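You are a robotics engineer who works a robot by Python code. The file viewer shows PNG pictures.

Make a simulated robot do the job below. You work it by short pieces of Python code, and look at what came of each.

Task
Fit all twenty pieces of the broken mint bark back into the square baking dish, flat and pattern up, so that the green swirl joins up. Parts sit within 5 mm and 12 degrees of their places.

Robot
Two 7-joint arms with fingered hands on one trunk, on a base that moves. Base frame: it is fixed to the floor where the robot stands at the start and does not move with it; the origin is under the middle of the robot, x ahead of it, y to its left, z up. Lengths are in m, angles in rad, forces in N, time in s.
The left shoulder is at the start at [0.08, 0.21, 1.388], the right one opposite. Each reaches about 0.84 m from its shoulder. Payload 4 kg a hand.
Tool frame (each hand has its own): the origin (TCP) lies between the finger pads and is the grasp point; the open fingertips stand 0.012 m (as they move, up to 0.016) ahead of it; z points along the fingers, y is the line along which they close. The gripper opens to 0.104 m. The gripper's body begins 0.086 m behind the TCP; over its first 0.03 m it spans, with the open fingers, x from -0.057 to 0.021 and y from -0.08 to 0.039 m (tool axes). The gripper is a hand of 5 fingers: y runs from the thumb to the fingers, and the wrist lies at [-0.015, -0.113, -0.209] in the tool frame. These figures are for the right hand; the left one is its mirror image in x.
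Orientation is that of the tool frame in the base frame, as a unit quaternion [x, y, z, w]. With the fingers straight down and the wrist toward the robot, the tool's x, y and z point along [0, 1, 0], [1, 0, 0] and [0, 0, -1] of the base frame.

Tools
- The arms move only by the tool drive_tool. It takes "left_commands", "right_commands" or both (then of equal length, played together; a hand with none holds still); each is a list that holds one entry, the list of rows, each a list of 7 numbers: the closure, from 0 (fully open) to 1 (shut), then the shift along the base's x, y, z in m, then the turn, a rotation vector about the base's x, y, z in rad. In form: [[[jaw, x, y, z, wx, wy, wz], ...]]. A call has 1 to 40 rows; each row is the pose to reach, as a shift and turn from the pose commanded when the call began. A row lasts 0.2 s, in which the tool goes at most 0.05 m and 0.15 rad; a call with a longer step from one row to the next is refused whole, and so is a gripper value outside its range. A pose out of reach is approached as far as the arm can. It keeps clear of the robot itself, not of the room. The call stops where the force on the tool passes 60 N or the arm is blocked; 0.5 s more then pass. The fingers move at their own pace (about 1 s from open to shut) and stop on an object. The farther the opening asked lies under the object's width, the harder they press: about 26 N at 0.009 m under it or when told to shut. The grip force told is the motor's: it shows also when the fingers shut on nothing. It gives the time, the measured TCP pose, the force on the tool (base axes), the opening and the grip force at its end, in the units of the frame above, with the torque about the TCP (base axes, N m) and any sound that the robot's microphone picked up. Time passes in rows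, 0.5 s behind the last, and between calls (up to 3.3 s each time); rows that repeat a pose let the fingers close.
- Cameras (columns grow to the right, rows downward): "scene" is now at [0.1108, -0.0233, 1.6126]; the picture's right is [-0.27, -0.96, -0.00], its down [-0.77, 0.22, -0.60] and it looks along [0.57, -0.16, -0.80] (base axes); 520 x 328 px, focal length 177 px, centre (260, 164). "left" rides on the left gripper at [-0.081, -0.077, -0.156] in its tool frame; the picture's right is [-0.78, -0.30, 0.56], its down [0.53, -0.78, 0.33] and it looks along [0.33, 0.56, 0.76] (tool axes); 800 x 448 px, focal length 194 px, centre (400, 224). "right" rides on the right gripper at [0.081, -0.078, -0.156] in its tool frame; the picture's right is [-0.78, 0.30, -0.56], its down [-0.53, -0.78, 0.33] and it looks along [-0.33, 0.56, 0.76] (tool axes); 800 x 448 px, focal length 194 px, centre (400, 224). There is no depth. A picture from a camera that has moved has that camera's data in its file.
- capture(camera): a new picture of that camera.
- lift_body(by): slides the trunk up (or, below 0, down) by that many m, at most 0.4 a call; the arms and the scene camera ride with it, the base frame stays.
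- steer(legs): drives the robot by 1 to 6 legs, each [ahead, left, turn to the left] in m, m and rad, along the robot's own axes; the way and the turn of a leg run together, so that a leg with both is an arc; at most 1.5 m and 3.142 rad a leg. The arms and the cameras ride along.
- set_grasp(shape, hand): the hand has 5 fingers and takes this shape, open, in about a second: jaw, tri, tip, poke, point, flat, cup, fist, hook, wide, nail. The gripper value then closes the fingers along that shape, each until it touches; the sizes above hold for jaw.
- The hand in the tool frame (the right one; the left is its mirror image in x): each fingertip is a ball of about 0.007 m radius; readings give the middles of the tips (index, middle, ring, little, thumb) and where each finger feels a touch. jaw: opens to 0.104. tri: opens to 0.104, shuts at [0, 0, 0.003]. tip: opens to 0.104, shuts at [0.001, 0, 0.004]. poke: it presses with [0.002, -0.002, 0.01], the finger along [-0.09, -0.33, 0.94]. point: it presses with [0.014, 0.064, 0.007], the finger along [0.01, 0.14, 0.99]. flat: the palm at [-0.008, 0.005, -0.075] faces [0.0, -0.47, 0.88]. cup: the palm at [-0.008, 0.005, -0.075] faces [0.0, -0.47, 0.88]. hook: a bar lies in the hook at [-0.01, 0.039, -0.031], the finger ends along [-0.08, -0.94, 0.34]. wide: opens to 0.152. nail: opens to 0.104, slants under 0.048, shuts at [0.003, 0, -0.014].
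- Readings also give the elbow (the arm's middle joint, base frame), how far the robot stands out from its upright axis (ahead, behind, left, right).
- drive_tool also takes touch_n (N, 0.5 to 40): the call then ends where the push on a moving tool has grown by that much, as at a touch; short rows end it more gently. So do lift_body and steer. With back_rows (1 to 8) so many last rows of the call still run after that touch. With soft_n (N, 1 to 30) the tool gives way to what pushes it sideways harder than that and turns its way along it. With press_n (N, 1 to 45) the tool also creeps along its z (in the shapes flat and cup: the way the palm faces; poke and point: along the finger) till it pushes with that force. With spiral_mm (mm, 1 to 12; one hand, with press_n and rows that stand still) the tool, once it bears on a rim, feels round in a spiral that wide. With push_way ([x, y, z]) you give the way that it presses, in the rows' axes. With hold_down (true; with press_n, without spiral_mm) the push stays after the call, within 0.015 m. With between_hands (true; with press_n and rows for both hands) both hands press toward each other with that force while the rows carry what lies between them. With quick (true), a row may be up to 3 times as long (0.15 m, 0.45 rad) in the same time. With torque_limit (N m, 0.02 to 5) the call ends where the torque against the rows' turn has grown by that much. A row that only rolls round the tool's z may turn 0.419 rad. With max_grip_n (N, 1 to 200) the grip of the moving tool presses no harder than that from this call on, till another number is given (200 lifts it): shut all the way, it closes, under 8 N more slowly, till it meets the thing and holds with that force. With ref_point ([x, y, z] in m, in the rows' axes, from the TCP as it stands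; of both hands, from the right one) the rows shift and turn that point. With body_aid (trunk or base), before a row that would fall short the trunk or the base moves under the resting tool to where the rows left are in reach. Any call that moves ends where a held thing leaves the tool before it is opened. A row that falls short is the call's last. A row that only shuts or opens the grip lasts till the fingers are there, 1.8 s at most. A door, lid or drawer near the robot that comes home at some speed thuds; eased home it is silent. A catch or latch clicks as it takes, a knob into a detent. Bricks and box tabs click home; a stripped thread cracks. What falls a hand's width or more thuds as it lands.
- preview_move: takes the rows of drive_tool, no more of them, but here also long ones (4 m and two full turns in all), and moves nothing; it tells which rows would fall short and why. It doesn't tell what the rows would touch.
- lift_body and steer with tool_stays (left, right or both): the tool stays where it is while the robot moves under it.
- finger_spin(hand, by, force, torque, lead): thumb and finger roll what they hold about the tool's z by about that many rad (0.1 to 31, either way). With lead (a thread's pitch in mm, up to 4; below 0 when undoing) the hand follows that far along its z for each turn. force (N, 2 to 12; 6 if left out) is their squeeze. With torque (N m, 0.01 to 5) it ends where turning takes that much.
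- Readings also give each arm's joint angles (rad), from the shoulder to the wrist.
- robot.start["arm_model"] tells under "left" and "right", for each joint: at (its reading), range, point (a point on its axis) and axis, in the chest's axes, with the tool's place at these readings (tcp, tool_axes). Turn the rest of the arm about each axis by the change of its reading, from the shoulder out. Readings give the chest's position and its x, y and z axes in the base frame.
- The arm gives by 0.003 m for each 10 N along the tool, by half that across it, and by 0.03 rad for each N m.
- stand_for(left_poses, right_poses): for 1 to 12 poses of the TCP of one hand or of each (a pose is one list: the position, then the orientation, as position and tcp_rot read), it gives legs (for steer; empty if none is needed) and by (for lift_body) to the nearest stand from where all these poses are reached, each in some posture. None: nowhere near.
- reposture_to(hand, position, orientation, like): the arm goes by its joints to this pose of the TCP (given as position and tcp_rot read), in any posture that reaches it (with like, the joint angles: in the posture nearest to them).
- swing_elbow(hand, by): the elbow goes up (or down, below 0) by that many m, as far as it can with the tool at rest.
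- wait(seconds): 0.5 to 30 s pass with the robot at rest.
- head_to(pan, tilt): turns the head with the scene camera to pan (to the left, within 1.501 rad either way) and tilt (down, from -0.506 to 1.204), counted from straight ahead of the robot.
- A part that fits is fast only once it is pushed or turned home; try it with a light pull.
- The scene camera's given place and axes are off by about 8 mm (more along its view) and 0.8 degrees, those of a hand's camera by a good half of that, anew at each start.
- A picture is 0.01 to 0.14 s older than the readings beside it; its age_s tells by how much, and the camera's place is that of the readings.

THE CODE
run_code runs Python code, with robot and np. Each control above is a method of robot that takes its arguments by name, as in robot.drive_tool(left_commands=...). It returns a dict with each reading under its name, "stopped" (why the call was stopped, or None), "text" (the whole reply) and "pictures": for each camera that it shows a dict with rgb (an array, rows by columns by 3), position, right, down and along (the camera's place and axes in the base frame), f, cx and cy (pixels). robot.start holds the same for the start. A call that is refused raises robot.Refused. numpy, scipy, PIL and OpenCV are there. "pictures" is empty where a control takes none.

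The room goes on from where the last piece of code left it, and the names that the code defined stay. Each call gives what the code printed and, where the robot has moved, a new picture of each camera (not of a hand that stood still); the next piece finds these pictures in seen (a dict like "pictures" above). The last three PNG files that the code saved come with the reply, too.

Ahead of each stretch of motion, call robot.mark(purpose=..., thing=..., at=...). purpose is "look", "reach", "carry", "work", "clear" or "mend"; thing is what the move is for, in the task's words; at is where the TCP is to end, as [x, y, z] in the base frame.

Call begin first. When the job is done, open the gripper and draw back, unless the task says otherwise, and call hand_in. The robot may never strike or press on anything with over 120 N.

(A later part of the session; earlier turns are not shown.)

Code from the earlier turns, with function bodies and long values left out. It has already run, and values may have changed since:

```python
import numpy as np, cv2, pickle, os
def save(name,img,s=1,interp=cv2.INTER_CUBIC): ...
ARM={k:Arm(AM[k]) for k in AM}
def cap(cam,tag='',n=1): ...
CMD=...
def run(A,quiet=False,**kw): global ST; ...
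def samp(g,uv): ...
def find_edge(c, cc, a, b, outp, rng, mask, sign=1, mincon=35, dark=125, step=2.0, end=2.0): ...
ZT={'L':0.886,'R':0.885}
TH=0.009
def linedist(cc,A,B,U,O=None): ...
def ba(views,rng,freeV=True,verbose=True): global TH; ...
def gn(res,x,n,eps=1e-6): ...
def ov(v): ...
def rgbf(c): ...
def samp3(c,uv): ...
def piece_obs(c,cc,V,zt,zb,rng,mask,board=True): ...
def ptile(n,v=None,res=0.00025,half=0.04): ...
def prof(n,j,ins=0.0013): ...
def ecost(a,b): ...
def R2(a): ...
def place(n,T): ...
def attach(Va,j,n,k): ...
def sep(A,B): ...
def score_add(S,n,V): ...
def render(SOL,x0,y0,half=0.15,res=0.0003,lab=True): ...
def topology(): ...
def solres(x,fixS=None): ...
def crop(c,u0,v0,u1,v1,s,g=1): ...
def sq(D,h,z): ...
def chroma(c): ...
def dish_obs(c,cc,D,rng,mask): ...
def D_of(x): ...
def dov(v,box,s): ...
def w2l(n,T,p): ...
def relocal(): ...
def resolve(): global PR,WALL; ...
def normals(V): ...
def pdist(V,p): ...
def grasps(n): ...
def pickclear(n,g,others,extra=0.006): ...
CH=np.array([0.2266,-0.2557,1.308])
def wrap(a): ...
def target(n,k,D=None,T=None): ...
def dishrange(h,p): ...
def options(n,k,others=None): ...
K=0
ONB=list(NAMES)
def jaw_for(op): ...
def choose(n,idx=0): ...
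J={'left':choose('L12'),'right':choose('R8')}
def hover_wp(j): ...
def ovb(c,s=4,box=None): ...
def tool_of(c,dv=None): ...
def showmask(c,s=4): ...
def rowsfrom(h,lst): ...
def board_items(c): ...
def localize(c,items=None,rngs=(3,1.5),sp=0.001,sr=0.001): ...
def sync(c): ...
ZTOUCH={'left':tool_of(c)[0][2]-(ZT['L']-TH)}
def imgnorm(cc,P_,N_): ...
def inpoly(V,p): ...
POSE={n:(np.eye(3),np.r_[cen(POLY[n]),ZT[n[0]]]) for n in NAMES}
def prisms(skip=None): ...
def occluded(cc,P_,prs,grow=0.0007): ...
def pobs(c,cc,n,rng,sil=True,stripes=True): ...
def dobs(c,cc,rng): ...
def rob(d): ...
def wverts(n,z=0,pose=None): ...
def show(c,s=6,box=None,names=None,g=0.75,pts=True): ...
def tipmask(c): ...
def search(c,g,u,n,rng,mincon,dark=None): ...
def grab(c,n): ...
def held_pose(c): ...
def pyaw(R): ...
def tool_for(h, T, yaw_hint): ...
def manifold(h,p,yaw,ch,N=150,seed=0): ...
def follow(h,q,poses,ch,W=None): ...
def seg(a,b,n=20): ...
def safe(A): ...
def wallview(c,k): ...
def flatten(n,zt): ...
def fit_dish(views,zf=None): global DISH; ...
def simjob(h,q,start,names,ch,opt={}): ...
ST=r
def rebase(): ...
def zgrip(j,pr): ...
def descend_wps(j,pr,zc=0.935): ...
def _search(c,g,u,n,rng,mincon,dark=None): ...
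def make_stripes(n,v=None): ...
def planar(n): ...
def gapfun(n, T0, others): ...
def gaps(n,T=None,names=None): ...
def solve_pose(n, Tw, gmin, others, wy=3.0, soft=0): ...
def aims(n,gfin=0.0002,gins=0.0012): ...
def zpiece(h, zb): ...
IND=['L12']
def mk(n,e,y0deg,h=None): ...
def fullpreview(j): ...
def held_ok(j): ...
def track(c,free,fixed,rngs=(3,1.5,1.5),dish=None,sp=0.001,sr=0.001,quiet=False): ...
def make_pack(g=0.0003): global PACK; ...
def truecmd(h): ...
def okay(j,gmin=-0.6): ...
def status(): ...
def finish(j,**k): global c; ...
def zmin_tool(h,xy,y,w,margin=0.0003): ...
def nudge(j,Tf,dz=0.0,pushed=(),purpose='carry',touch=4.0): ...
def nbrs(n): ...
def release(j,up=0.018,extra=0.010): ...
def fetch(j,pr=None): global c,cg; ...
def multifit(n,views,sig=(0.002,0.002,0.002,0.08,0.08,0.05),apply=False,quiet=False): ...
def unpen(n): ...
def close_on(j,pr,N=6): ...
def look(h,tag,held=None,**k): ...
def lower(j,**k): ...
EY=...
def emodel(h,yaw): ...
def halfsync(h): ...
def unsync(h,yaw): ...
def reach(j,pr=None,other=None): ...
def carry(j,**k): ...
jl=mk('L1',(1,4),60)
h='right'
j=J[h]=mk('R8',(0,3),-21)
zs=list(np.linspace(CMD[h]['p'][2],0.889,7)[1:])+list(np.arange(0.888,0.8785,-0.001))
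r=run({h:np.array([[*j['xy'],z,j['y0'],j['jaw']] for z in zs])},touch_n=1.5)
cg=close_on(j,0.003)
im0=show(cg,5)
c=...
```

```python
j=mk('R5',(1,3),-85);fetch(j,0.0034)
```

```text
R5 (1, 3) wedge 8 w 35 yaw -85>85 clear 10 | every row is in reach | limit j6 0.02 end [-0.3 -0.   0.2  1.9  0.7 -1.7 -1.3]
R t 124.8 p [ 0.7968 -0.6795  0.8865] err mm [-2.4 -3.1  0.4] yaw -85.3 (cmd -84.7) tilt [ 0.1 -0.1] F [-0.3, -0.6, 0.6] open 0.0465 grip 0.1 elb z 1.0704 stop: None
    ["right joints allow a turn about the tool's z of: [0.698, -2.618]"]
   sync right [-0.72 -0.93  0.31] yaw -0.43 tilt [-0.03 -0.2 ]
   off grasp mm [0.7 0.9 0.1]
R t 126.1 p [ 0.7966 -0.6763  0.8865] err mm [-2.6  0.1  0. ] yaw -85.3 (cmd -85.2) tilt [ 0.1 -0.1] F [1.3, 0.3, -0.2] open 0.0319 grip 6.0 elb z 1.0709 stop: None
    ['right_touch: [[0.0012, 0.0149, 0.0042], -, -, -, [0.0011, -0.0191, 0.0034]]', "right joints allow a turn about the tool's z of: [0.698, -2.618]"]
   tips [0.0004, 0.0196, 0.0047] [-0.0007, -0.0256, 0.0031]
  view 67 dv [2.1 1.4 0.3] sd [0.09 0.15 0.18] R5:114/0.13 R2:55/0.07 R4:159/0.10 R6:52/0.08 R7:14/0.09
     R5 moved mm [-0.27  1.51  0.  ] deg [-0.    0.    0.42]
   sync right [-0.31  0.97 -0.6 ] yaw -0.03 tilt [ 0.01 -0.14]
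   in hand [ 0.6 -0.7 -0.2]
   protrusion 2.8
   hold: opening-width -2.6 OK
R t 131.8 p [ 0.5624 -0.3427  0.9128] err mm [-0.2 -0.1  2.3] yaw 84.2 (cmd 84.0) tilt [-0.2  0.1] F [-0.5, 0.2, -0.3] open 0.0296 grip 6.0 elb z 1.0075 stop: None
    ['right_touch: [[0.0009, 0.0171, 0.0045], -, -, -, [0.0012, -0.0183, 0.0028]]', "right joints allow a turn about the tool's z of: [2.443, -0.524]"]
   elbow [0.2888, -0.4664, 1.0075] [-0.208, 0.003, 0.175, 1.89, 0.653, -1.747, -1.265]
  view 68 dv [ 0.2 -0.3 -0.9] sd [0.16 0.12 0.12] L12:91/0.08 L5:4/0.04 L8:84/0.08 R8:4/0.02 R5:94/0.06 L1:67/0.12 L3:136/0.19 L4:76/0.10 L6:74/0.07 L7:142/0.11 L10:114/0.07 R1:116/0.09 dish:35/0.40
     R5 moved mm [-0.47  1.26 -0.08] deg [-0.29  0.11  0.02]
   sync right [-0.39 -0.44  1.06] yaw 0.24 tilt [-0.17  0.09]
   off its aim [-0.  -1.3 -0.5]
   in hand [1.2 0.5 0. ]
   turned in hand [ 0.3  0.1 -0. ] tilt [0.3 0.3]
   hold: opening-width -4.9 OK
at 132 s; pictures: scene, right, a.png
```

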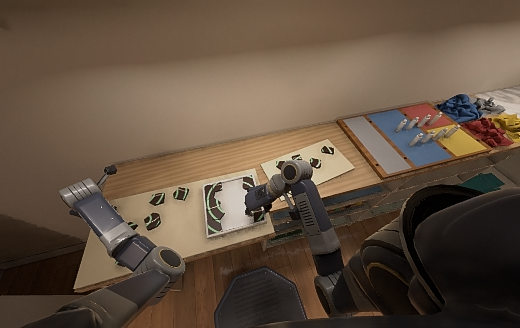

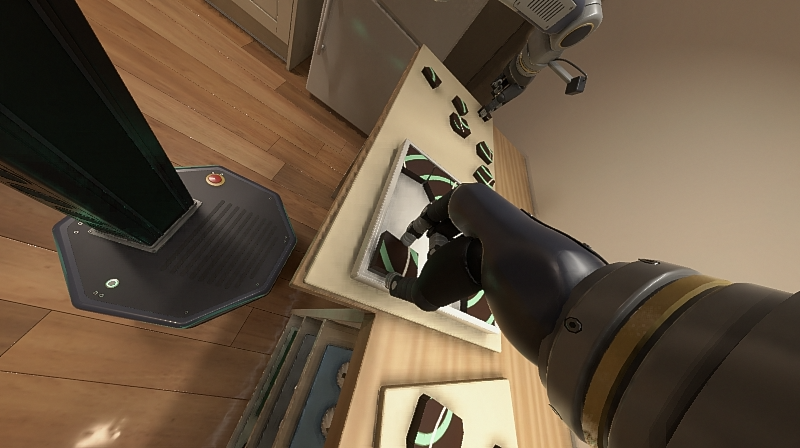

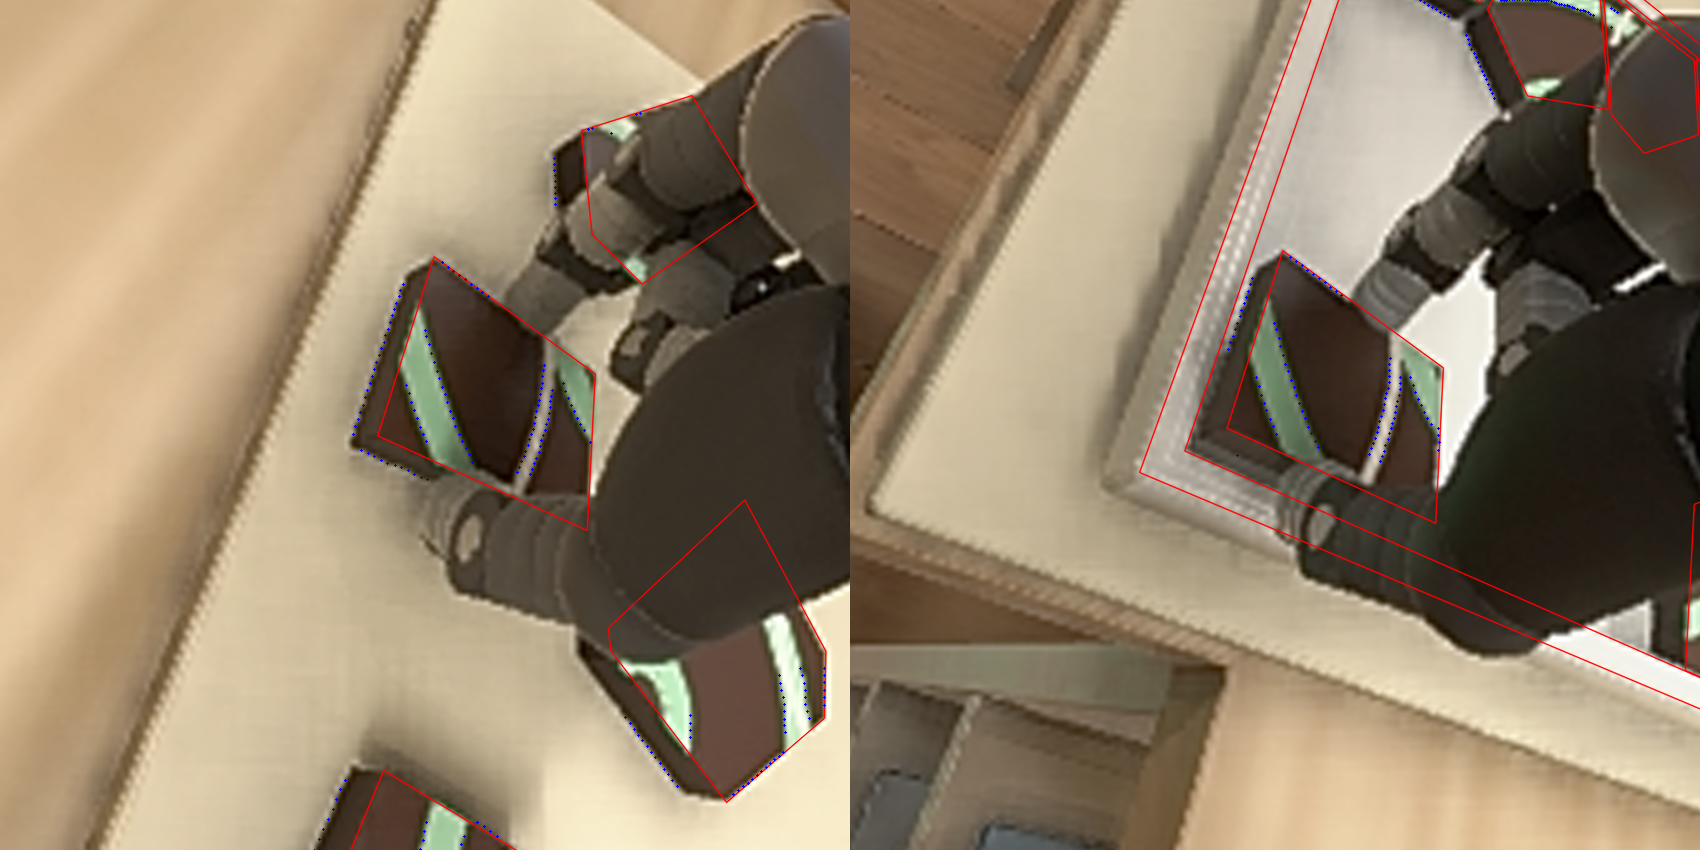

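```python
finish(j,gfin=0.0,gins=0.0012,margin=0.0002)
for a in[('R3',(1,3),-7),('R3',(2,4),76),('R3',(2,4),-104),('R7',(1,3),-31),('R2',(0,3),-57)]:fullpreview(mk(*a))
```

```text
clear in 1.20 fin 0.00 correction [ 0.9 -0.9] -0.3 deg slide [-1.2 -1.2] z 0.9056 depth under tops 0.0
R t 133.9 p [ 0.5617 -0.3433  0.9067] err mm [-0.1  1.7  1.1] yaw 84.0 (cmd 84.0) tilt [-0.2  0.1] F [0.5, 1.6, 1.7] open 0.0295 grip 6.1 elb z 1.0099 stop: None
    ['right_touch: [[0.0007, 0.0171, 0.0045], -, -, -, [0.0011, -0.0164, 0.0025]]', "right joints allow a turn about the tool's z of: [2.443, -0.524]"]
  view 69 dv [-0.1 -1.4  0.1] sd [0.15 0.11 0.12] L12:90/0.08 L5:6/0.06 L8:85/0.07 R5:80/0.05 L1:59/0.11 L3:137/0.17 L4:120/0.15 L6:72/0.07 L7:139/0.11 L10:117/0.07 R1:116/0.08 dish:36/0.39
     R5 moved mm [ 0.48  0.68 -0.  ] deg [-0.27  0.93 -0.02]
   sync right [ 0.03 -0.25 -0.2 ] yaw 0.07 tilt [-0.14  0.15]
   off its aim [ 0.2 -1.5 -0.7]
   in hand [ 0.8  1.2 -0.1]
   turned in hand [0.4 0.9 0. ] tilt [1.1 0.3]
   gaps {'w2': [0.5, 0.5], 'w3': [0.4, 0.5]} bottom 0.8936
   check: gap 0.4 tilt 1.1 bottom 0.8940 OK
R t 135.8 p [ 0.5614 -0.3448  0.9243] err mm [-0.5  0.5  0.9] yaw 84.0 (cmd 84.1) tilt [-0.2  0.1] F [0.4, -0.3, -0.4] open 0.0455 grip 0.1 elb z 1.0097 stop: None
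    ["right joints allow a turn about the tool's z of: [2.269, -0.349]"]
  view 70 dv [ 0.   0.1 -0.5] sd [0.15 0.12 0.13] R5:101/0.06 L12:93/0.11 L5:6/0.08 L8:86/0.08 R8:17/0.07 L1:83/0.11 L3:134/0.18 L4:58/0.09 L6:76/0.07 L7:142/0.10 L10:117/0.07 R1:150/0.09 R3:7/0.44 dish:36/0.40
     R5 moved mm [ 0.69  0.56 -0.  ] deg [-0.   0.   1.2]
   sync right [ 0.08 -0.56 -0.06] yaw -0.05 tilt [-0.13  0.09]
   off its aim [ 0.2 -2.1 -0.6]
   gaps {'w2': [0.7, 1.6], 'w3': [0.5, 1.6]}
   in dish: L9(-0.4,0.2,1) L12(-0.2,-0.4,0) L11(1.2,0.8,-0) L5(1.4,-0.6,0) L8(1.0,0.1,2) L2(-0.3,-0.7,1) R8(-1.0,0.5,0) R5(0.7,0.5,1)
R3 (1, 3) wedge 8 w 42 yaw -7>-88 clear 23 | every row is in reach | limit j6 0.02 end [-1.5  0.7  1.1  1.2 -1.2 -1.9  2. ]
R3 (2, 4) wedge 10 w 61 yaw 76>-6 clear 8 | every row is in reach | limit j6 0.09 end [-0.8  0.1 -0.2  1.8 -0.6 -1.5  1. ]
R3 (2, 4) wedge 10 w 61 yaw -104>174 clear 8 | every row is in reach | limit j6 0.02 end [-0.1  0.8 -1.   1.1  1.2 -1.9 -2. ]
R7 (1, 3) wedge 6 w 36 yaw -31>-96 clear 42 | every row is in reach | limit j6 0.02 end [-1.6  0.7  1.2  1.4 -1.2 -1.9  1.9]
R2 (0, 3) wedge 1 w 37 yaw -57>87 clear 20 | every row is in reach | limit j6 0.25 end [-0.3  0.1  0.   1.8  0.6 -1.6 -1.1]
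at 136 s; pictures: scene, right, a.png
```

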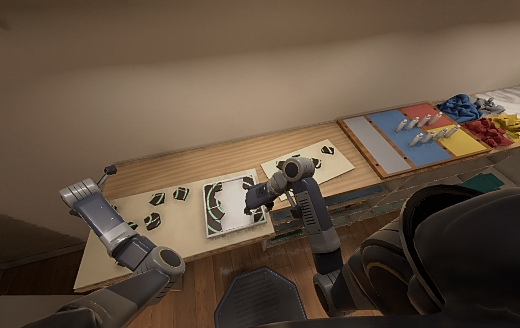

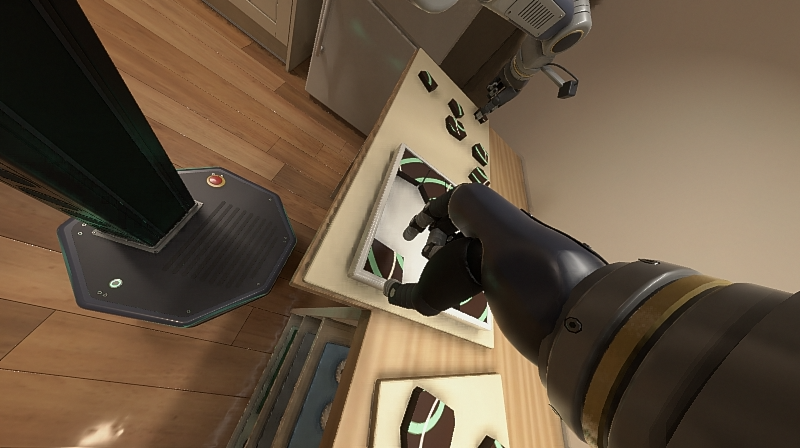

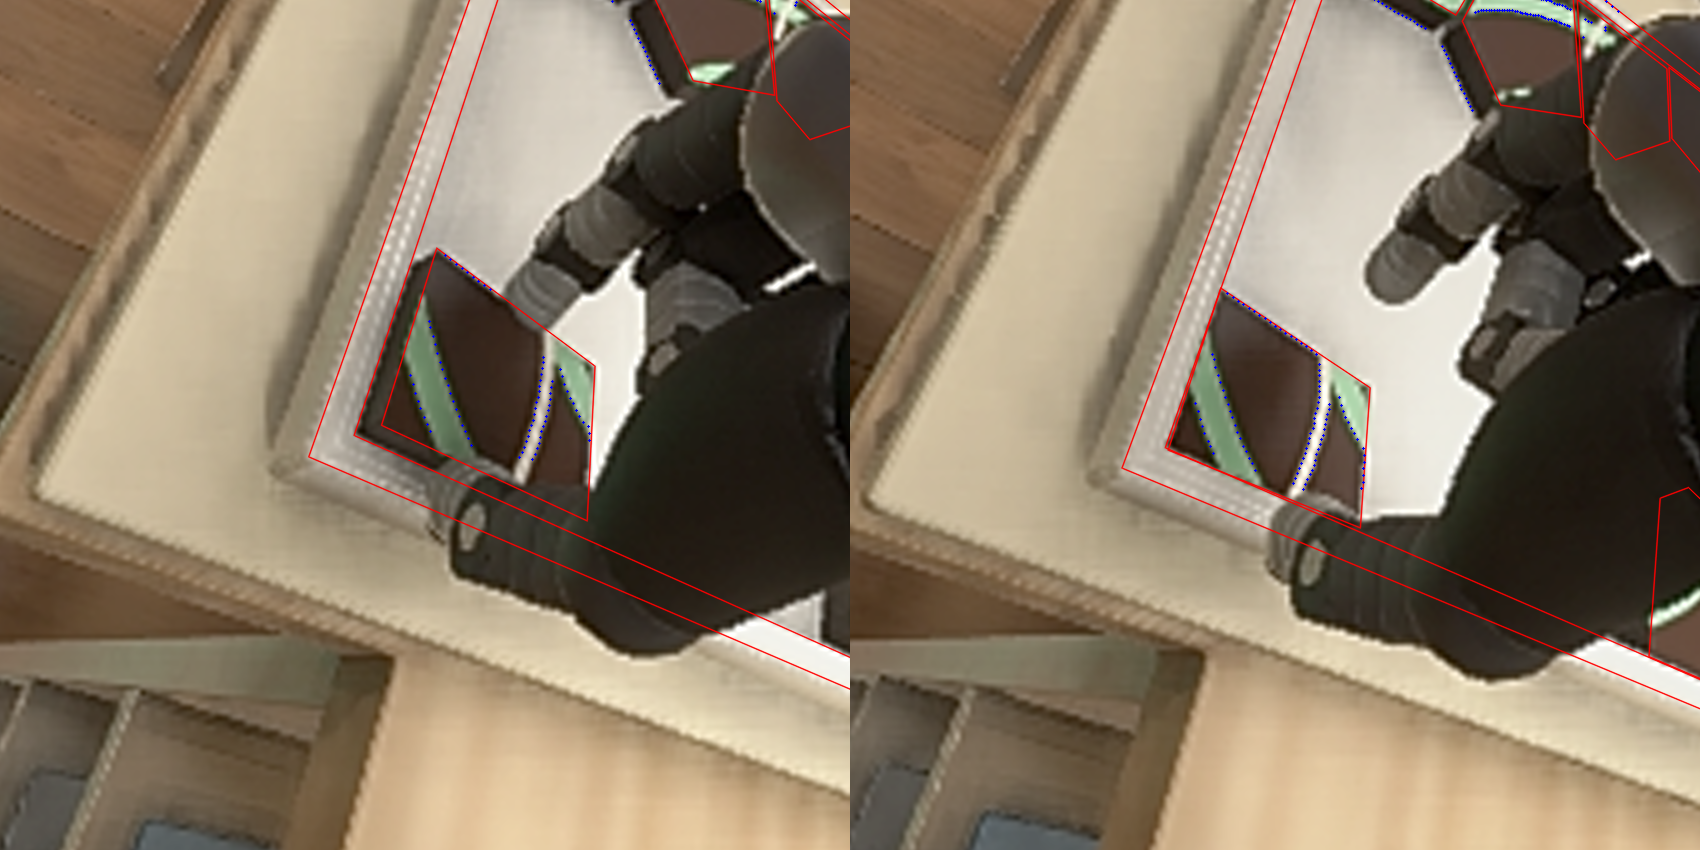

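```python
def simseq(h,seq):
    q=np.array(ST[h+'_joint angles']);cur=[*CMD[h]['p'],CMD[h]['yaw']];out=[]
    for a in seq:
        j_=mk(*a,h=h);T=target(j_['n'],K);y0,y1=j_['y0'],j_['y1'];xy=j_['xy']
        pts=[cur,[*xy,0.93,y0],[*xy,0.888,y0],[*xy,0.93,y0],[*T[:2],0.93,y1],[*T[:2],0.905,y1],[*T[:2],0.925,y1]]
        ps=sum([seg(u,v,22 if np.linalg.norm(np.array(u[:2])-v[:2])>0.01 else 3) for u,v in zip(pts,pts[1:])],[]);qs=follow(h,q,ps,CH);q=qs[-1][0];cur=pts[-1]
        el=np.array([ARM[h].fk(x)[2][3] for x,ok in qs]);k=np.hypot(np.maximum(el[:,0]+0.05,0),el[:,1]).argmin();Q=np.array([x for x,ok in qs]);mg=np.minimum(Q-ARM[h].rg[:,0],ARM[h].rg[:,1]-Q).min(0)
        print('  ',j_['n'],'%.0f>%.0f'%tuple(np.degrees([y0,y1])),'fail',sum(not ok for x,ok in qs),'elbow',el[k].round(2),'margins',mg.round(2)[[0,2,3,5]],q.round(1))
    print()
simseq('right',[('R3',(1,3),-7),('R2',(0,3),-57),('R7',(1,3),-31),('R4',(2,4),-92),('R6',(1,4),-36),('R1',(0,4),-112)])
simseq('right',[('R7',(1,3),-31),('R3',(2,4),76),('R2',(0,3),-57),('R4',(2,4),88),('R6',(1,4),-36),('R1',(0,4),-112)])
simseq('right',[('R3',(2,4),76),('R2',(0,3),-57),('R7',(1,3),-31),('R4',(1,3),0),('R6',(1,4),-36),('R1',(0,4),-112)])
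```

```text
R3 -7>-88 fail 0 elbow [ 0.07 -0.01 -0.23] margins [0.34 1.51 0.66 0.02] [-1.5  0.8  1.   1.3 -1.2 -2.   1.9]
   R2 -57>87 fail 3 elbow [ 0.07 -0.02 -0.23] margins [0.02 0.99 0.51 0.04] [-1.4  0.3  1.3  1.8  0.4 -1.8 -1.3]
   R7 -31>-96 fail 0 elbow [ 0.04  0.05 -0.15] margins [0.23 0.84 0.69 0.22] [-1.6  1.1  1.7  1.5 -1.7 -1.6  1.8]
   R4 -92>-92 fail 0 elbow [ 0.05  0.05 -0.14] margins [0.26 0.87 0.61 0.38] [-1.   1.2  1.4  0.7 -1.8 -1.6  2. ]
   R6 -36>74 fail 0 elbow [ 0.15 -0.07 -0.26] margins [0.69 0.94 0.78 0.27] [-1.   0.6  1.2  1.6  0.1 -1.7 -1.4]
   R1 -112>74 fail 0 elbow [ 0.02 -0.01 -0.21] margins [0.1  0.68 0.61 0.34] [-1.3  0.5  1.3  1.7  0.1 -1.7 -1.3]

   R7 -31>-96 fail 0 elbow [ 0.06 -0.03 -0.24] margins [0.28 1.34 0.66 0.02] [-1.6  0.7  1.2  1.5 -1.3 -2.   1.9]
   R3 76>-6 fail 0 elbow [ 0.05 -0.04 -0.25] margins [0.13 1.14 0.58 0.08] [-1.7  0.1  0.8  1.9 -0.6 -1.6  0.9]
   R2 -57>87 fail 3 elbow [ 0.08 -0.12 -0.29] margins [0.02 0.99 0.51 0.19] [-1.4  0.3  1.3  1.8  0.4 -1.8 -1.3]
   R4 88>88 fail 0 elbow [ 0.08 -0.11 -0.28] margins [0.58 1.29 0.39 0.02] [-0.4  0.6  0.3  1.2  0.5 -1.6 -1.3]
   R6 -36>74 fail 0 elbow [ 0.11 -0.19 -0.3 ] margins [1.44 1.85 0.78 0.37] [-0.4  0.3  0.3  1.6  0.5 -1.6 -1.1]
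   R1 -112>74 fail 0 elbow [ 0.11 -0.13 -0.29] margins [0.78 1.74 0.61 0.02] [-0.9  0.3  0.6  1.7  0.4 -1.6 -1. ]

   R3 76>-6 fail 0 elbow [ 0.07 -0.21 -0.3 ] margins [1.06 2.21 0.58 0.1 ] [-0.8  0.1 -0.2  1.9 -0.6 -1.6  1. ]
   R2 -57>87 fail 0 elbow [ 0.03 -0.22 -0.3 ] margins [1.08 2.24 0.51 0.31] [-0.5  0.1  0.2  1.8  0.6 -1.7 -1.1]
   R7 -31>-96 fail 0 elbow [ 0.06 -0.03 -0.24] margins [0.28 1.34 0.69 0.02] [-1.6  0.7  1.2  1.5 -1.3 -2.   1.9]
   R4 0>-0 fail 0 elbow [ 0.06 -0.04 -0.25] margins [0.3  1.35 0.76 0.07] [-1.2  0.5  0.9  1.5 -0.6 -1.2  0.3]
   R6 -36>74 fail 0 elbow [ 0.1  -0.09 -0.27] margins [0.64 1.39 0.78 0.31] [-0.8  0.4  0.8  1.6  0.3 -1.7 -1.2]
   R1 -112>74 fail 0 elbow [ 0.11 -0.11 -0.28] margins [0.53 1.53 0.61 0.11] [-1.   0.3  0.9  1.7  0.3 -1.6 -1.1]
at 136 s; pictures: none, as the robot has not moved
```

```python
j=mk('R3',(2,4),76);print(j['g']['marg'],j['g']['s']);fetch(j,0.0034)
```

```text
0.007 0.0012114125594841936
R3 (2, 4) wedge 10 w 61 yaw 76>-6 clear 8 | every row is in reach | limit j6 0.09 end [-0.8  0.1 -0.2  1.8 -0.6 -1.5  1. ]
R t 139.2 p [ 0.7588 -0.5117  0.8873] err mm [-1.1  2.3  1.2] yaw 75.9 (cmd 75.9) tilt [0.1 0.1] F [0.3, 0.7, -0.1] open 0.0691 grip 0.0 elb z 1.0616 stop: None
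    ["right joints allow a turn about the tool's z of: [4.189, -1.047]"]
   sync right [-0.62  1.76  0.25] yaw -0.00 tilt [0.22 0.14]
   off grasp mm [ 0.6 -1.8  0.2]
R t 140.5 p [ 0.7602 -0.5139  0.8878] err mm [0.3 0.1 1.3] yaw 75.9 (cmd 75.9) tilt [0.1 0.2] F [0.6, 0.4, -0.3] open 0.0554 grip 6.3 elb z 1.0633 stop: None
    ['right_touch: [[0.0009, 0.0281, 0.0047], -, -, -, [0.0006, -0.0316, 0.0032]]', "right joints allow a turn about the tool's z of: [4.189, -1.047]"]
   tips [0.0004, 0.033, 0.0041] [0.0009, -0.038, 0.0025]
  view 72 dv [-0.2  0.5  1.2] sd [0.06 0.03 0.04] R3:189/0.06 L1:21/0.26 L3:141/0.20 L4:168/0.14 L7:10/0.36 R1:211/0.07 R2:216/0.09 R4:153/0.11 R6:23/0.12 L9:13/0.22 L11:72/0.13 L5:114/0.11 L8:71/0.07 L2:88/0.13 R8:116/0.09 R5:79/0.16
     R3 moved mm [-0.59 -0.94 -0.  ] deg [-0.   -0.    0.44]
   sync right [ 0.11 -0.44  0.71] yaw -0.04 tilt [0.31 0.15]
   in hand [ 2.4 -1.9  1.1]
   protrusion 4.1
   hold: opening-width -5.4 OK
R t 144.4 p [ 0.5715 -0.2332  0.9124] err mm [-1.2 -0.7  0.4] yaw -6.5 (cmd -6.4) tilt [-0.2  0.2] F [-0.4, 0.1, -0.5] open 0.0555 grip 6.5 elb z 1.0087 stop: None
    ['right_touch: [[0.001, 0.0281, 0.0044], -, -, -, [0.0011, -0.0323, 0.0042]]', "right joints allow a turn about the tool's z of: [0.698, -4.538]"]
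   elbow [0.3043, -0.4691, 1.0087] [-0.813, 0.058, -0.176, 1.838, -0.557, -1.569, 1.014]
  view 73 dv [ 0.5  0.4 -0.8] sd [0.09 0.13 0.08] L9:14/0.13 L12:76/0.10 L11:62/0.03 L5:122/0.09 L8:99/0.09 L2:76/0.16 R5:26/0.03 R3:165/0.07 L3:168/0.09 L4:239/0.11 L7:192/0.13 dish:25/0.16
     R3 moved mm [-0.25  0.4  -0.05] deg [-0.59  0.34 -0.29]
   sync right [-0.36 -0.82 -0.27] yaw -0.02 tilt [-0.11 -0.01]
   off its aim [-0.6  0.3 -1.3]
   in hand [ 2.8 -2.2  1.4]
   turned in hand [ 0.3 -0.6  0.3] tilt [0.6 0.3]
   hold: opening-width -5.3 OK
at 144 s; pictures: scene, right, a.png
```

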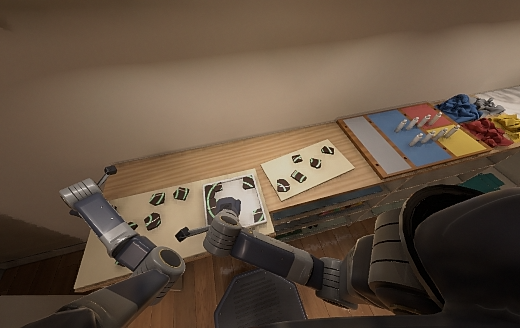

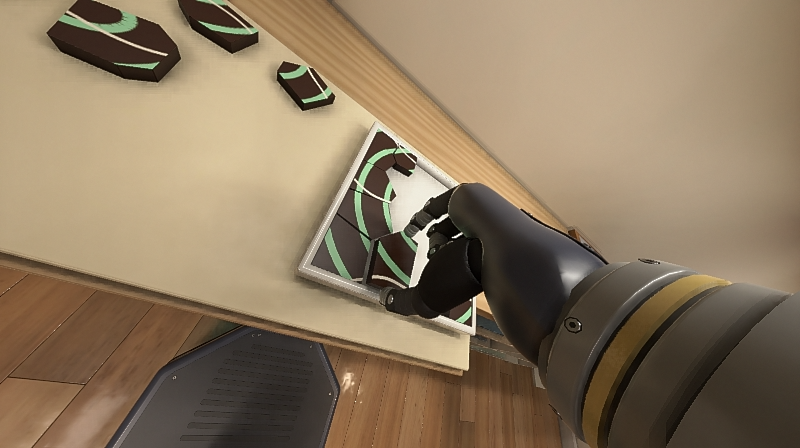

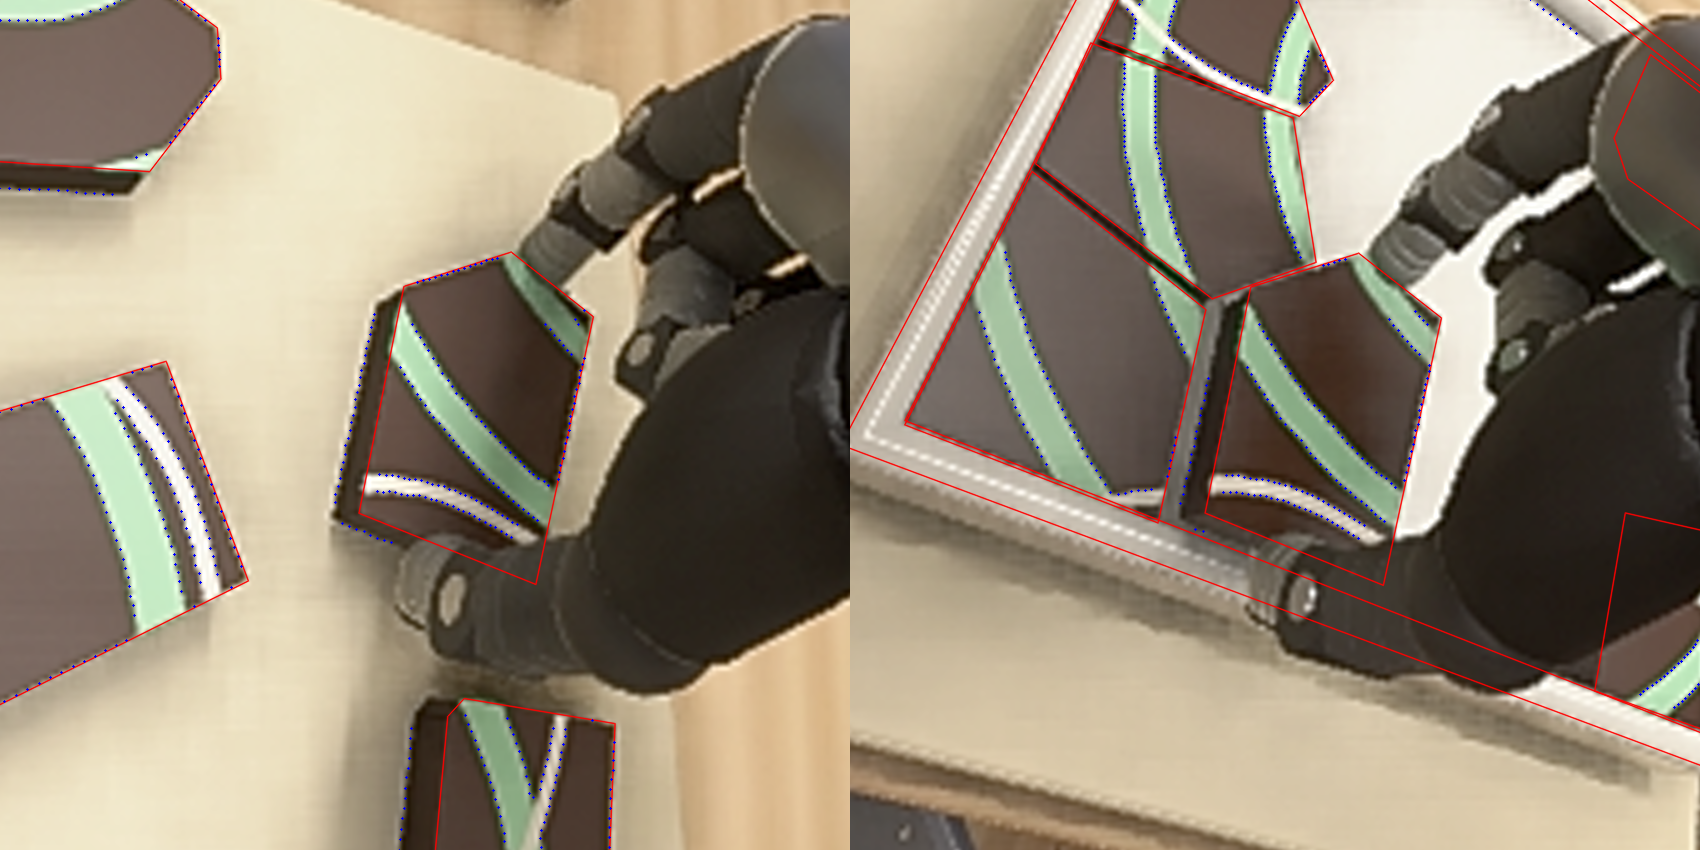

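```python
finish(j,gfin=0.0,gins=0.0012,margin=0.0002,pushed=['L12'])
```

```text
clear in 1.20 fin -0.00 correction [0.5 0.3] 0.2 deg slide [-1.2  1.1] z 0.9056 depth under tops 1.5
R t 145.7 p [ 0.5726 -0.2329  0.9082] err mm [ 0.9 -1.   2.6] yaw -6.5 (cmd -6.1) tilt [-0.2  0. ] F [-0.3, 0.5, 0.0] open 0.0555 grip 5.6 elb z 1.0092 stop: None
    ['right_touch: [[0.0016, 0.0283, 0.0061], -, -, -, [0.0012, -0.0317, 0.0039]]', "right joints allow a turn about the tool's z of: [2.793, -4.538]"]
  view 74 dv [-1.  -0.1 -0.8] sd [0.1  0.14 0.08] L12:70/0.11 L9:14/0.09 L11:62/0.05 L5:123/0.07 L8:99/0.09 L2:76/0.16 R5:27/0.05 R3:145/0.07 L3:149/0.10 L4:239/0.11 L7:186/0.12 dish:35/0.19
     R3 moved mm [-0.04 -0.   -0.07] deg [-0.56  0.37  0.  ]
   sync right [ 0.3  -1.46  0.62] yaw -0.23 tilt [-0.1  -0.03]
   off its aim [-0.3 -1.1 -0.8]
   in hand [ 2.8 -2.2  1.4]
   turned in hand [ 0.3 -0.6 -0. ] tilt [0.7 0.3]
   gaps {'w2': [0.3, 0.4], 'L12': [1.2, 1.5], 'L8': [2.3, 3.1]} bottom 0.8930
   check: gap 0.3 tilt 0.7 bottom 0.8934 OK
R t 147.4 p [ 0.5713 -0.2324  0.9249] err mm [-0.7  0.9  0.7] yaw -6.3 (cmd -6.4) tilt [0. 0.] F [-0.9, 0.4, -0.4] open 0.0711 grip 0.0 elb z 1.0102 stop: None
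    ["right joints allow a turn about the tool's z of: [0.698, -4.538]"]
  view 75 dv [-0.3  0.6 -0.7] sd [0.12 0.15 0.1 ] R3:158/0.07 L9:14/0.07 L12:70/0.11 L11:63/0.06 L5:122/0.08 L8:99/0.07 L2:75/0.15 R5:20/0.06 L3:203/0.08 L4:239/0.11 L6:8/0.54 L7:209/0.11 dish:55/0.31
     R3 moved mm [-0.26 -1.17 -0.  ] deg [0.   0.   0.81]
   sync right [-0.67  1.55 -0.19] yaw 0.02 tilt [-0.13 -0.03]
   off its aim [-1.1  0.3 -0.9]
   gaps {'w2': [-0.1, 0.4], 'L12': [2.3, 2.8], 'L8': [3.4, 3.9]}
   in dish: L9(-0.4,0.3,1) L12(-0.5,-0.5,-0) L11(1.2,0.8,-0) L5(1.4,-0.7,0) L8(1.0,0.0,2) L2(-0.4,-0.6,1) R8(-1.0,0.5,0) R5(0.5,0.4,1) R3(-0.4,-1.7,1)
at 147 s; pictures: scene, right, a.png
```

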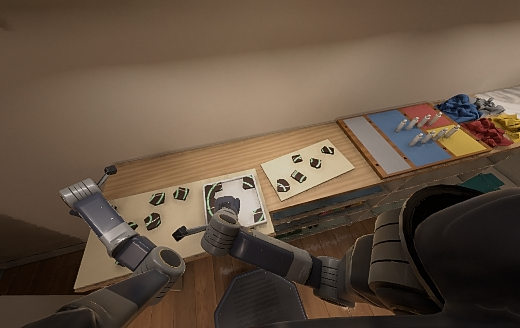

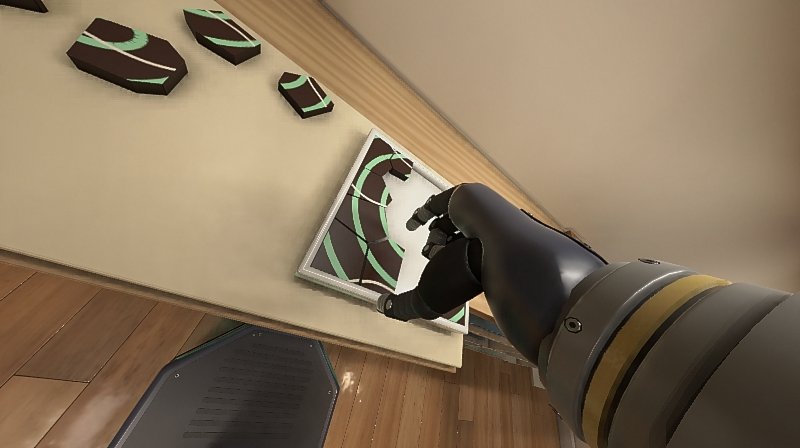

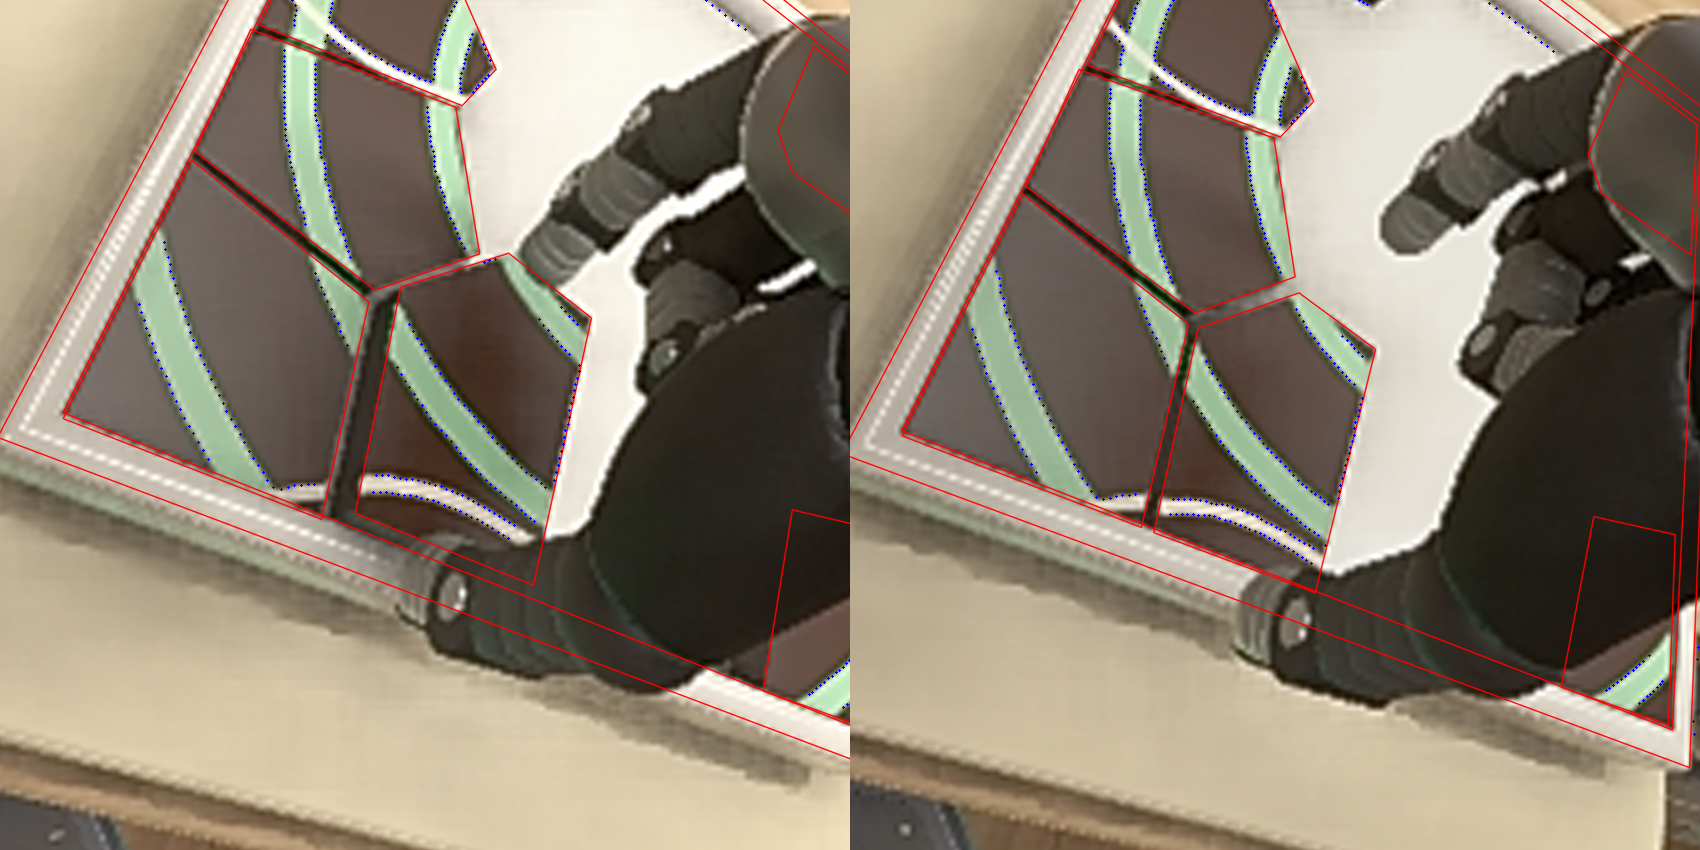

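```python
j=mk('R2',(0,3),-57);fetch(j,0.0037)
```

```text
R2 (0, 3) wedge 1 w 37 yaw -57>87 clear 20 | every row is in reach | limit j6 0.30 end [-0.5  0.1  0.2  1.8  0.6 -1.6 -1.1]
R t 150.5 p [ 0.6822 -0.5571  0.888 ] err mm [ 0.1 -1.1  1.6] yaw -56.4 (cmd -56.8) tilt [0.1 0.1] F [-0.7, 0.4, -0.9] open 0.0498 grip 0.0 elb z 1.0081 stop: None
    ["right joints allow a turn about the tool's z of: [2.618, -4.189]"]
   sync right [-0.53 -0.81  0.56] yaw 0.33 tilt [-0.13  0.02]
   off grasp mm [ 0.5  0.8 -0.2]
R t 152.0 p [ 0.6821 -0.5571  0.8883] err mm [ 0.5 -0.3  1.4] yaw -56.4 (cmd -56.5) tilt [0.1 0. ] F [0.1, -0.2, 0.7] open 0.0341 grip 5.8 elb z 1.0081 stop: None
    ['left_mean force: [0.19, -0.07, 0.08]', 'right_mean force: [0.03, 0.02, -0.14]', 'right_touch: [[-0.0006, 0.0181, 0.0044], -, -, -, [-0.0008, -0.0194, 0.0034]]', "right joints allow a turn about the tool's z of: [2.618, -4.189]"]
   tips [-0.0007, 0.0232, 0.004] [-0.0001, -0.0251, 0.0025]
  view 77 dv [1.  0.8 0. ] sd [0.14 0.07 0.08] R2:162/0.07 R1:208/0.07 R4:168/0.09 R6:87/0.08 R7:160/0.10
     R2 moved mm [ 0.38 -0.64  0.  ] deg [-0.    0.    0.97]
   sync right [ 0.03  0.21 -0.31] yaw 0.04 tilt [-0.06  0.01]
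   in hand [0.6 1.  0.5]
   protrusion 3.5
   hold: opening-width -3.4 OK
R t 157.0 p [ 0.5702 -0.2716  0.9137] err mm [-0.7  0.7  2.5] yaw 86.9 (cmd 87.1) tilt [-0.1  0.1] F [-0.5, 0.1, 0.2] open 0.0335 grip 5.8 elb z 1.0082 stop: None
    ['right_touch: [[-0.0005, 0.0174, 0.0034], -, -, -, [-0.0005, -0.019, 0.0043]]', "right joints allow a turn about the tool's z of: [2.443, -0.698]"]
   elbow [0.3057, -0.4598, 1.0082] [-0.506, 0.089, 0.241, 1.81, 0.592, -1.646, -1.127]
  view 78 dv [ 1.2 -0.8  0.7] sd [0.13 0.11 0.16] L12:70/0.16 R8:143/0.09 R5:112/0.07 R3:91/0.08 R2:151/0.07 L1:79/0.14 L3:99/0.10 L6:95/0.06 L7:165/0.12 L10:122/0.06 dish:35/0.54
   sync right [ 0.36 -0.56  2.29] yaw -0.28 tilt [0.1 0.2]
   off its aim [ 0.2 -1.2  0.9]
   in hand [0.8 1.  0.5]
   turned in hand [ 0.  -0.3  0.3] tilt [-0.3 -0.2]
   hold: opening-width -4.0 OK
at 157 s; pictures: scene, right, a.png
```

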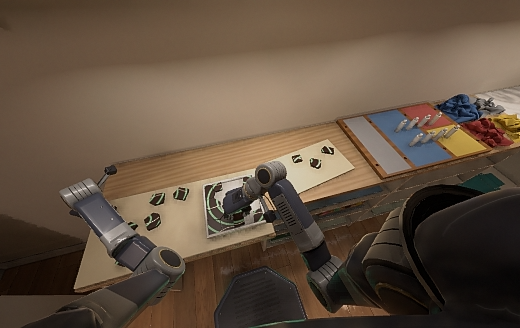

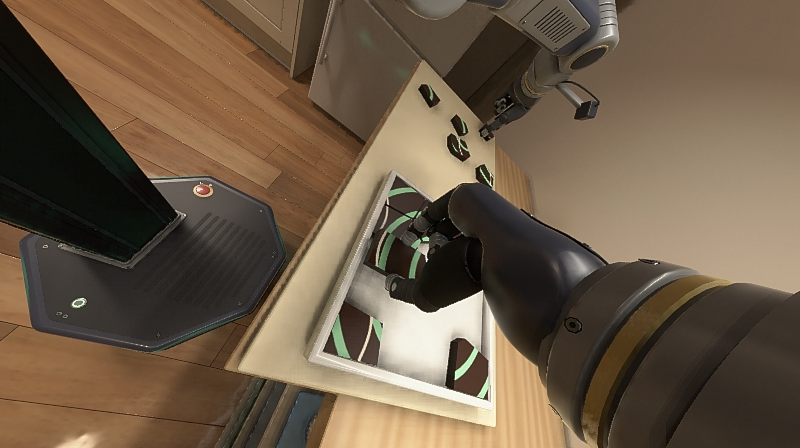

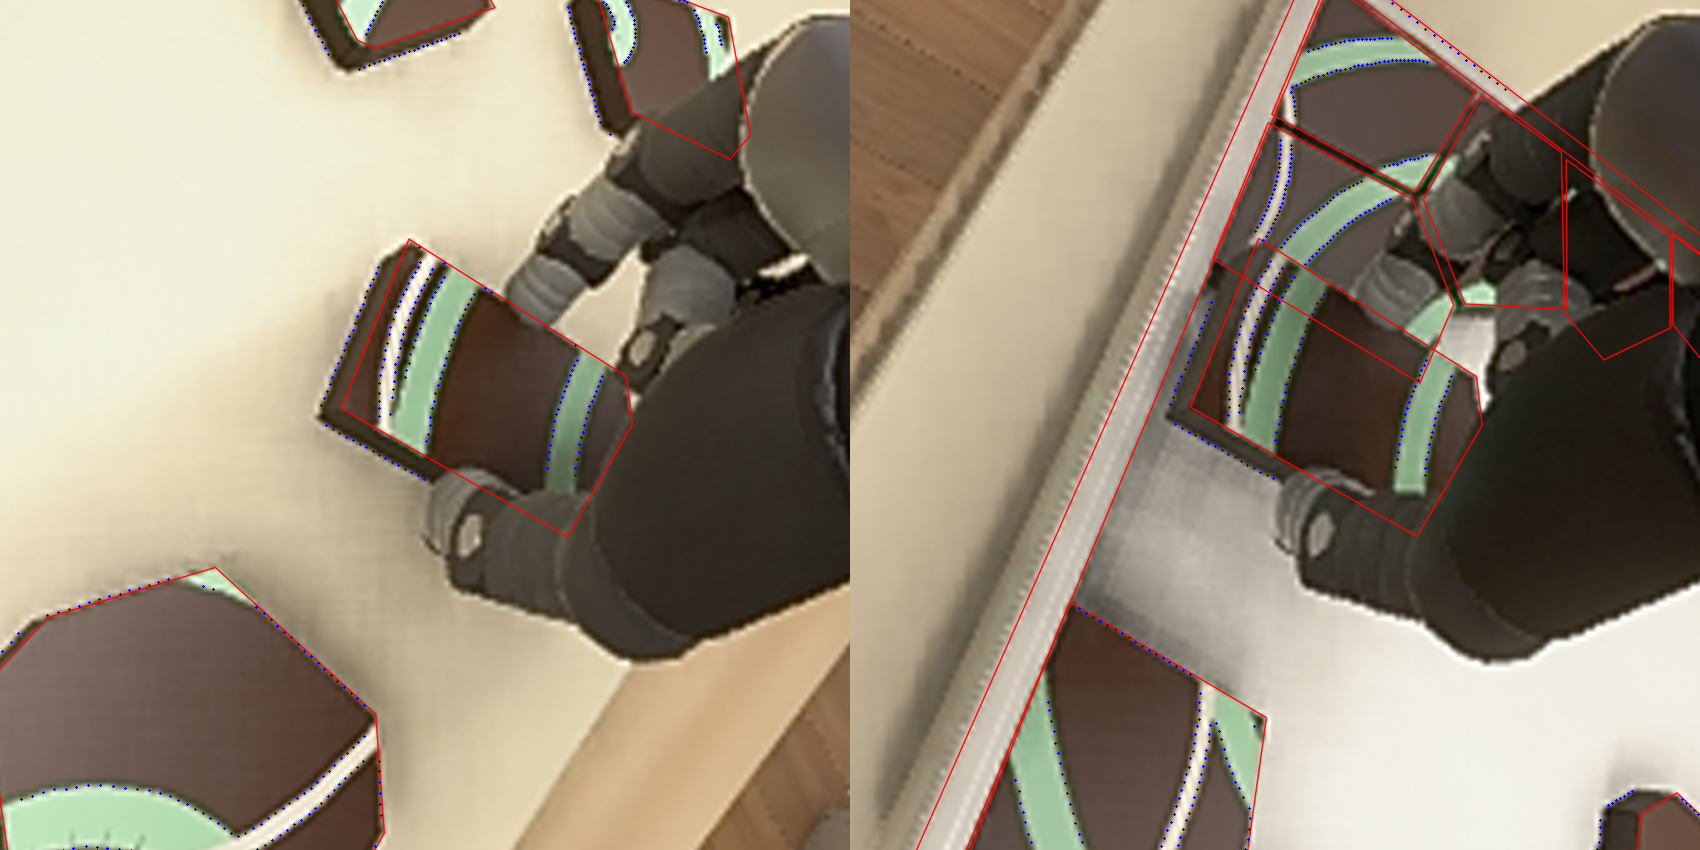

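```python
_look3=look
def look(h,tag,held=None,**k):
    if held and tag.startswith('in ') and k.get('free'):
        for m in k['free']:
            d=PACK[m][:2]-planar(m)[:2]
            if np.linalg.norm(d)>0.0015:POSE[m]=(POSE[m][0],POSE[m][1]+np.r_[d*0.5,0])
    return _look3(h,tag,held=held,**k)
finish(j,Tf=PACK['R2']+[0,0.0005,0],gins=0.0012,margin=0.0005,pushed=['R3','L12'])
```

```text
clear in 1.20 fin 0.30 correction [-0.1  0.7] 0.6 deg slide [-0.8  4.2] z 0.9042 depth under tops 1.8
R t 158.8 p [ 0.5686 -0.2668  0.904 ] err mm [-1.7  1.3 -0.2] yaw 87.4 (cmd 87.1) tilt [-0.2  0.2] F [0.1, 0.2, 0.0] open 0.0324 grip 6.0 elb z 1.0069 stop: None
    ['right_touch: [[0.0012, 0.0189, 0.004], -, -, -, [0.0015, -0.0184, 0.0034]]', "right joints allow a turn about the tool's z of: [2.443, -0.698]"]
  view 79 dv [ 1.1 -1.7 -0.1] sd [0.15 0.14 0.18] R3:106/0.08 L12:64/0.08 R8:144/0.09 R5:113/0.08 R2:133/0.05 L1:84/0.12 L3:100/0.17 L6:91/0.08 L7:164/0.13 L10:121/0.07 dish:53/0.48
     R3 moved mm [ 0.08  1.73 -0.  ] deg [ 0.    0.   -1.02]
     R2 moved mm [-0.2  -0.11 -0.06] deg [ 0.84 -0.38 -0.72]
   sync right [-0.05  0.19 -0.99] yaw 0.29 tilt [-0.07  0.09]
   off its aim [ 0.2 -0.9 -0.7]
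   in hand [1.1 0.8 0.7]
   turned in hand [-0.9 -0.4  0.7] tilt [-0.3 -1. ]
   gaps {'w2': [-0.1, 0.2], 'R3': [0.2, 0.2]} bottom 0.8906
   check: gap -0.1 tilt 1.0 bottom 0.8911 OK
R t 160.7 p [ 0.5698 -0.2648  0.9217] err mm [-0.5  3.1  0.5] yaw 87.4 (cmd 87.3) tilt [-0.2  0.2] F [0.3, 0.8, -0.4] open 0.0474 grip 0.0 elb z 1.0087 stop: None
    ["right joints allow a turn about the tool's z of: [2.269, -2.967]"]
  view 80 dv [ 1.7 -1.4 -1. ] sd [0.15 0.12 0.17] R2:149/0.07 L12:67/0.09 R8:143/0.08 R5:113/0.08 R3:142/0.06 L1:78/0.12 L3:58/0.15 L6:100/0.09 L7:166/0.08 L10:122/0.08 dish:38/0.35
   sync right [-0.98  0.65 -0.02] yaw -0.04 tilt [-0.06  0.07]
   off its aim [-1.2 -0.1 -0.8]
   gaps {'w2': [0.0, 0.5], 'R3': [0.2, 0.6]}
   in dish: L9(-0.4,0.3,1) L12(-0.4,-0.2,-0) L11(1.2,0.8,-0) L5(1.4,-0.7,0) L8(1.0,0.0,2) L2(-0.4,-0.6,1) R8(-1.0,0.4,0) R5(0.6,0.6,1) R3(-0.1,1.6,-0) R2(-0.2,2.5,-1)
at 161 s; pictures: scene, right, a.png
```

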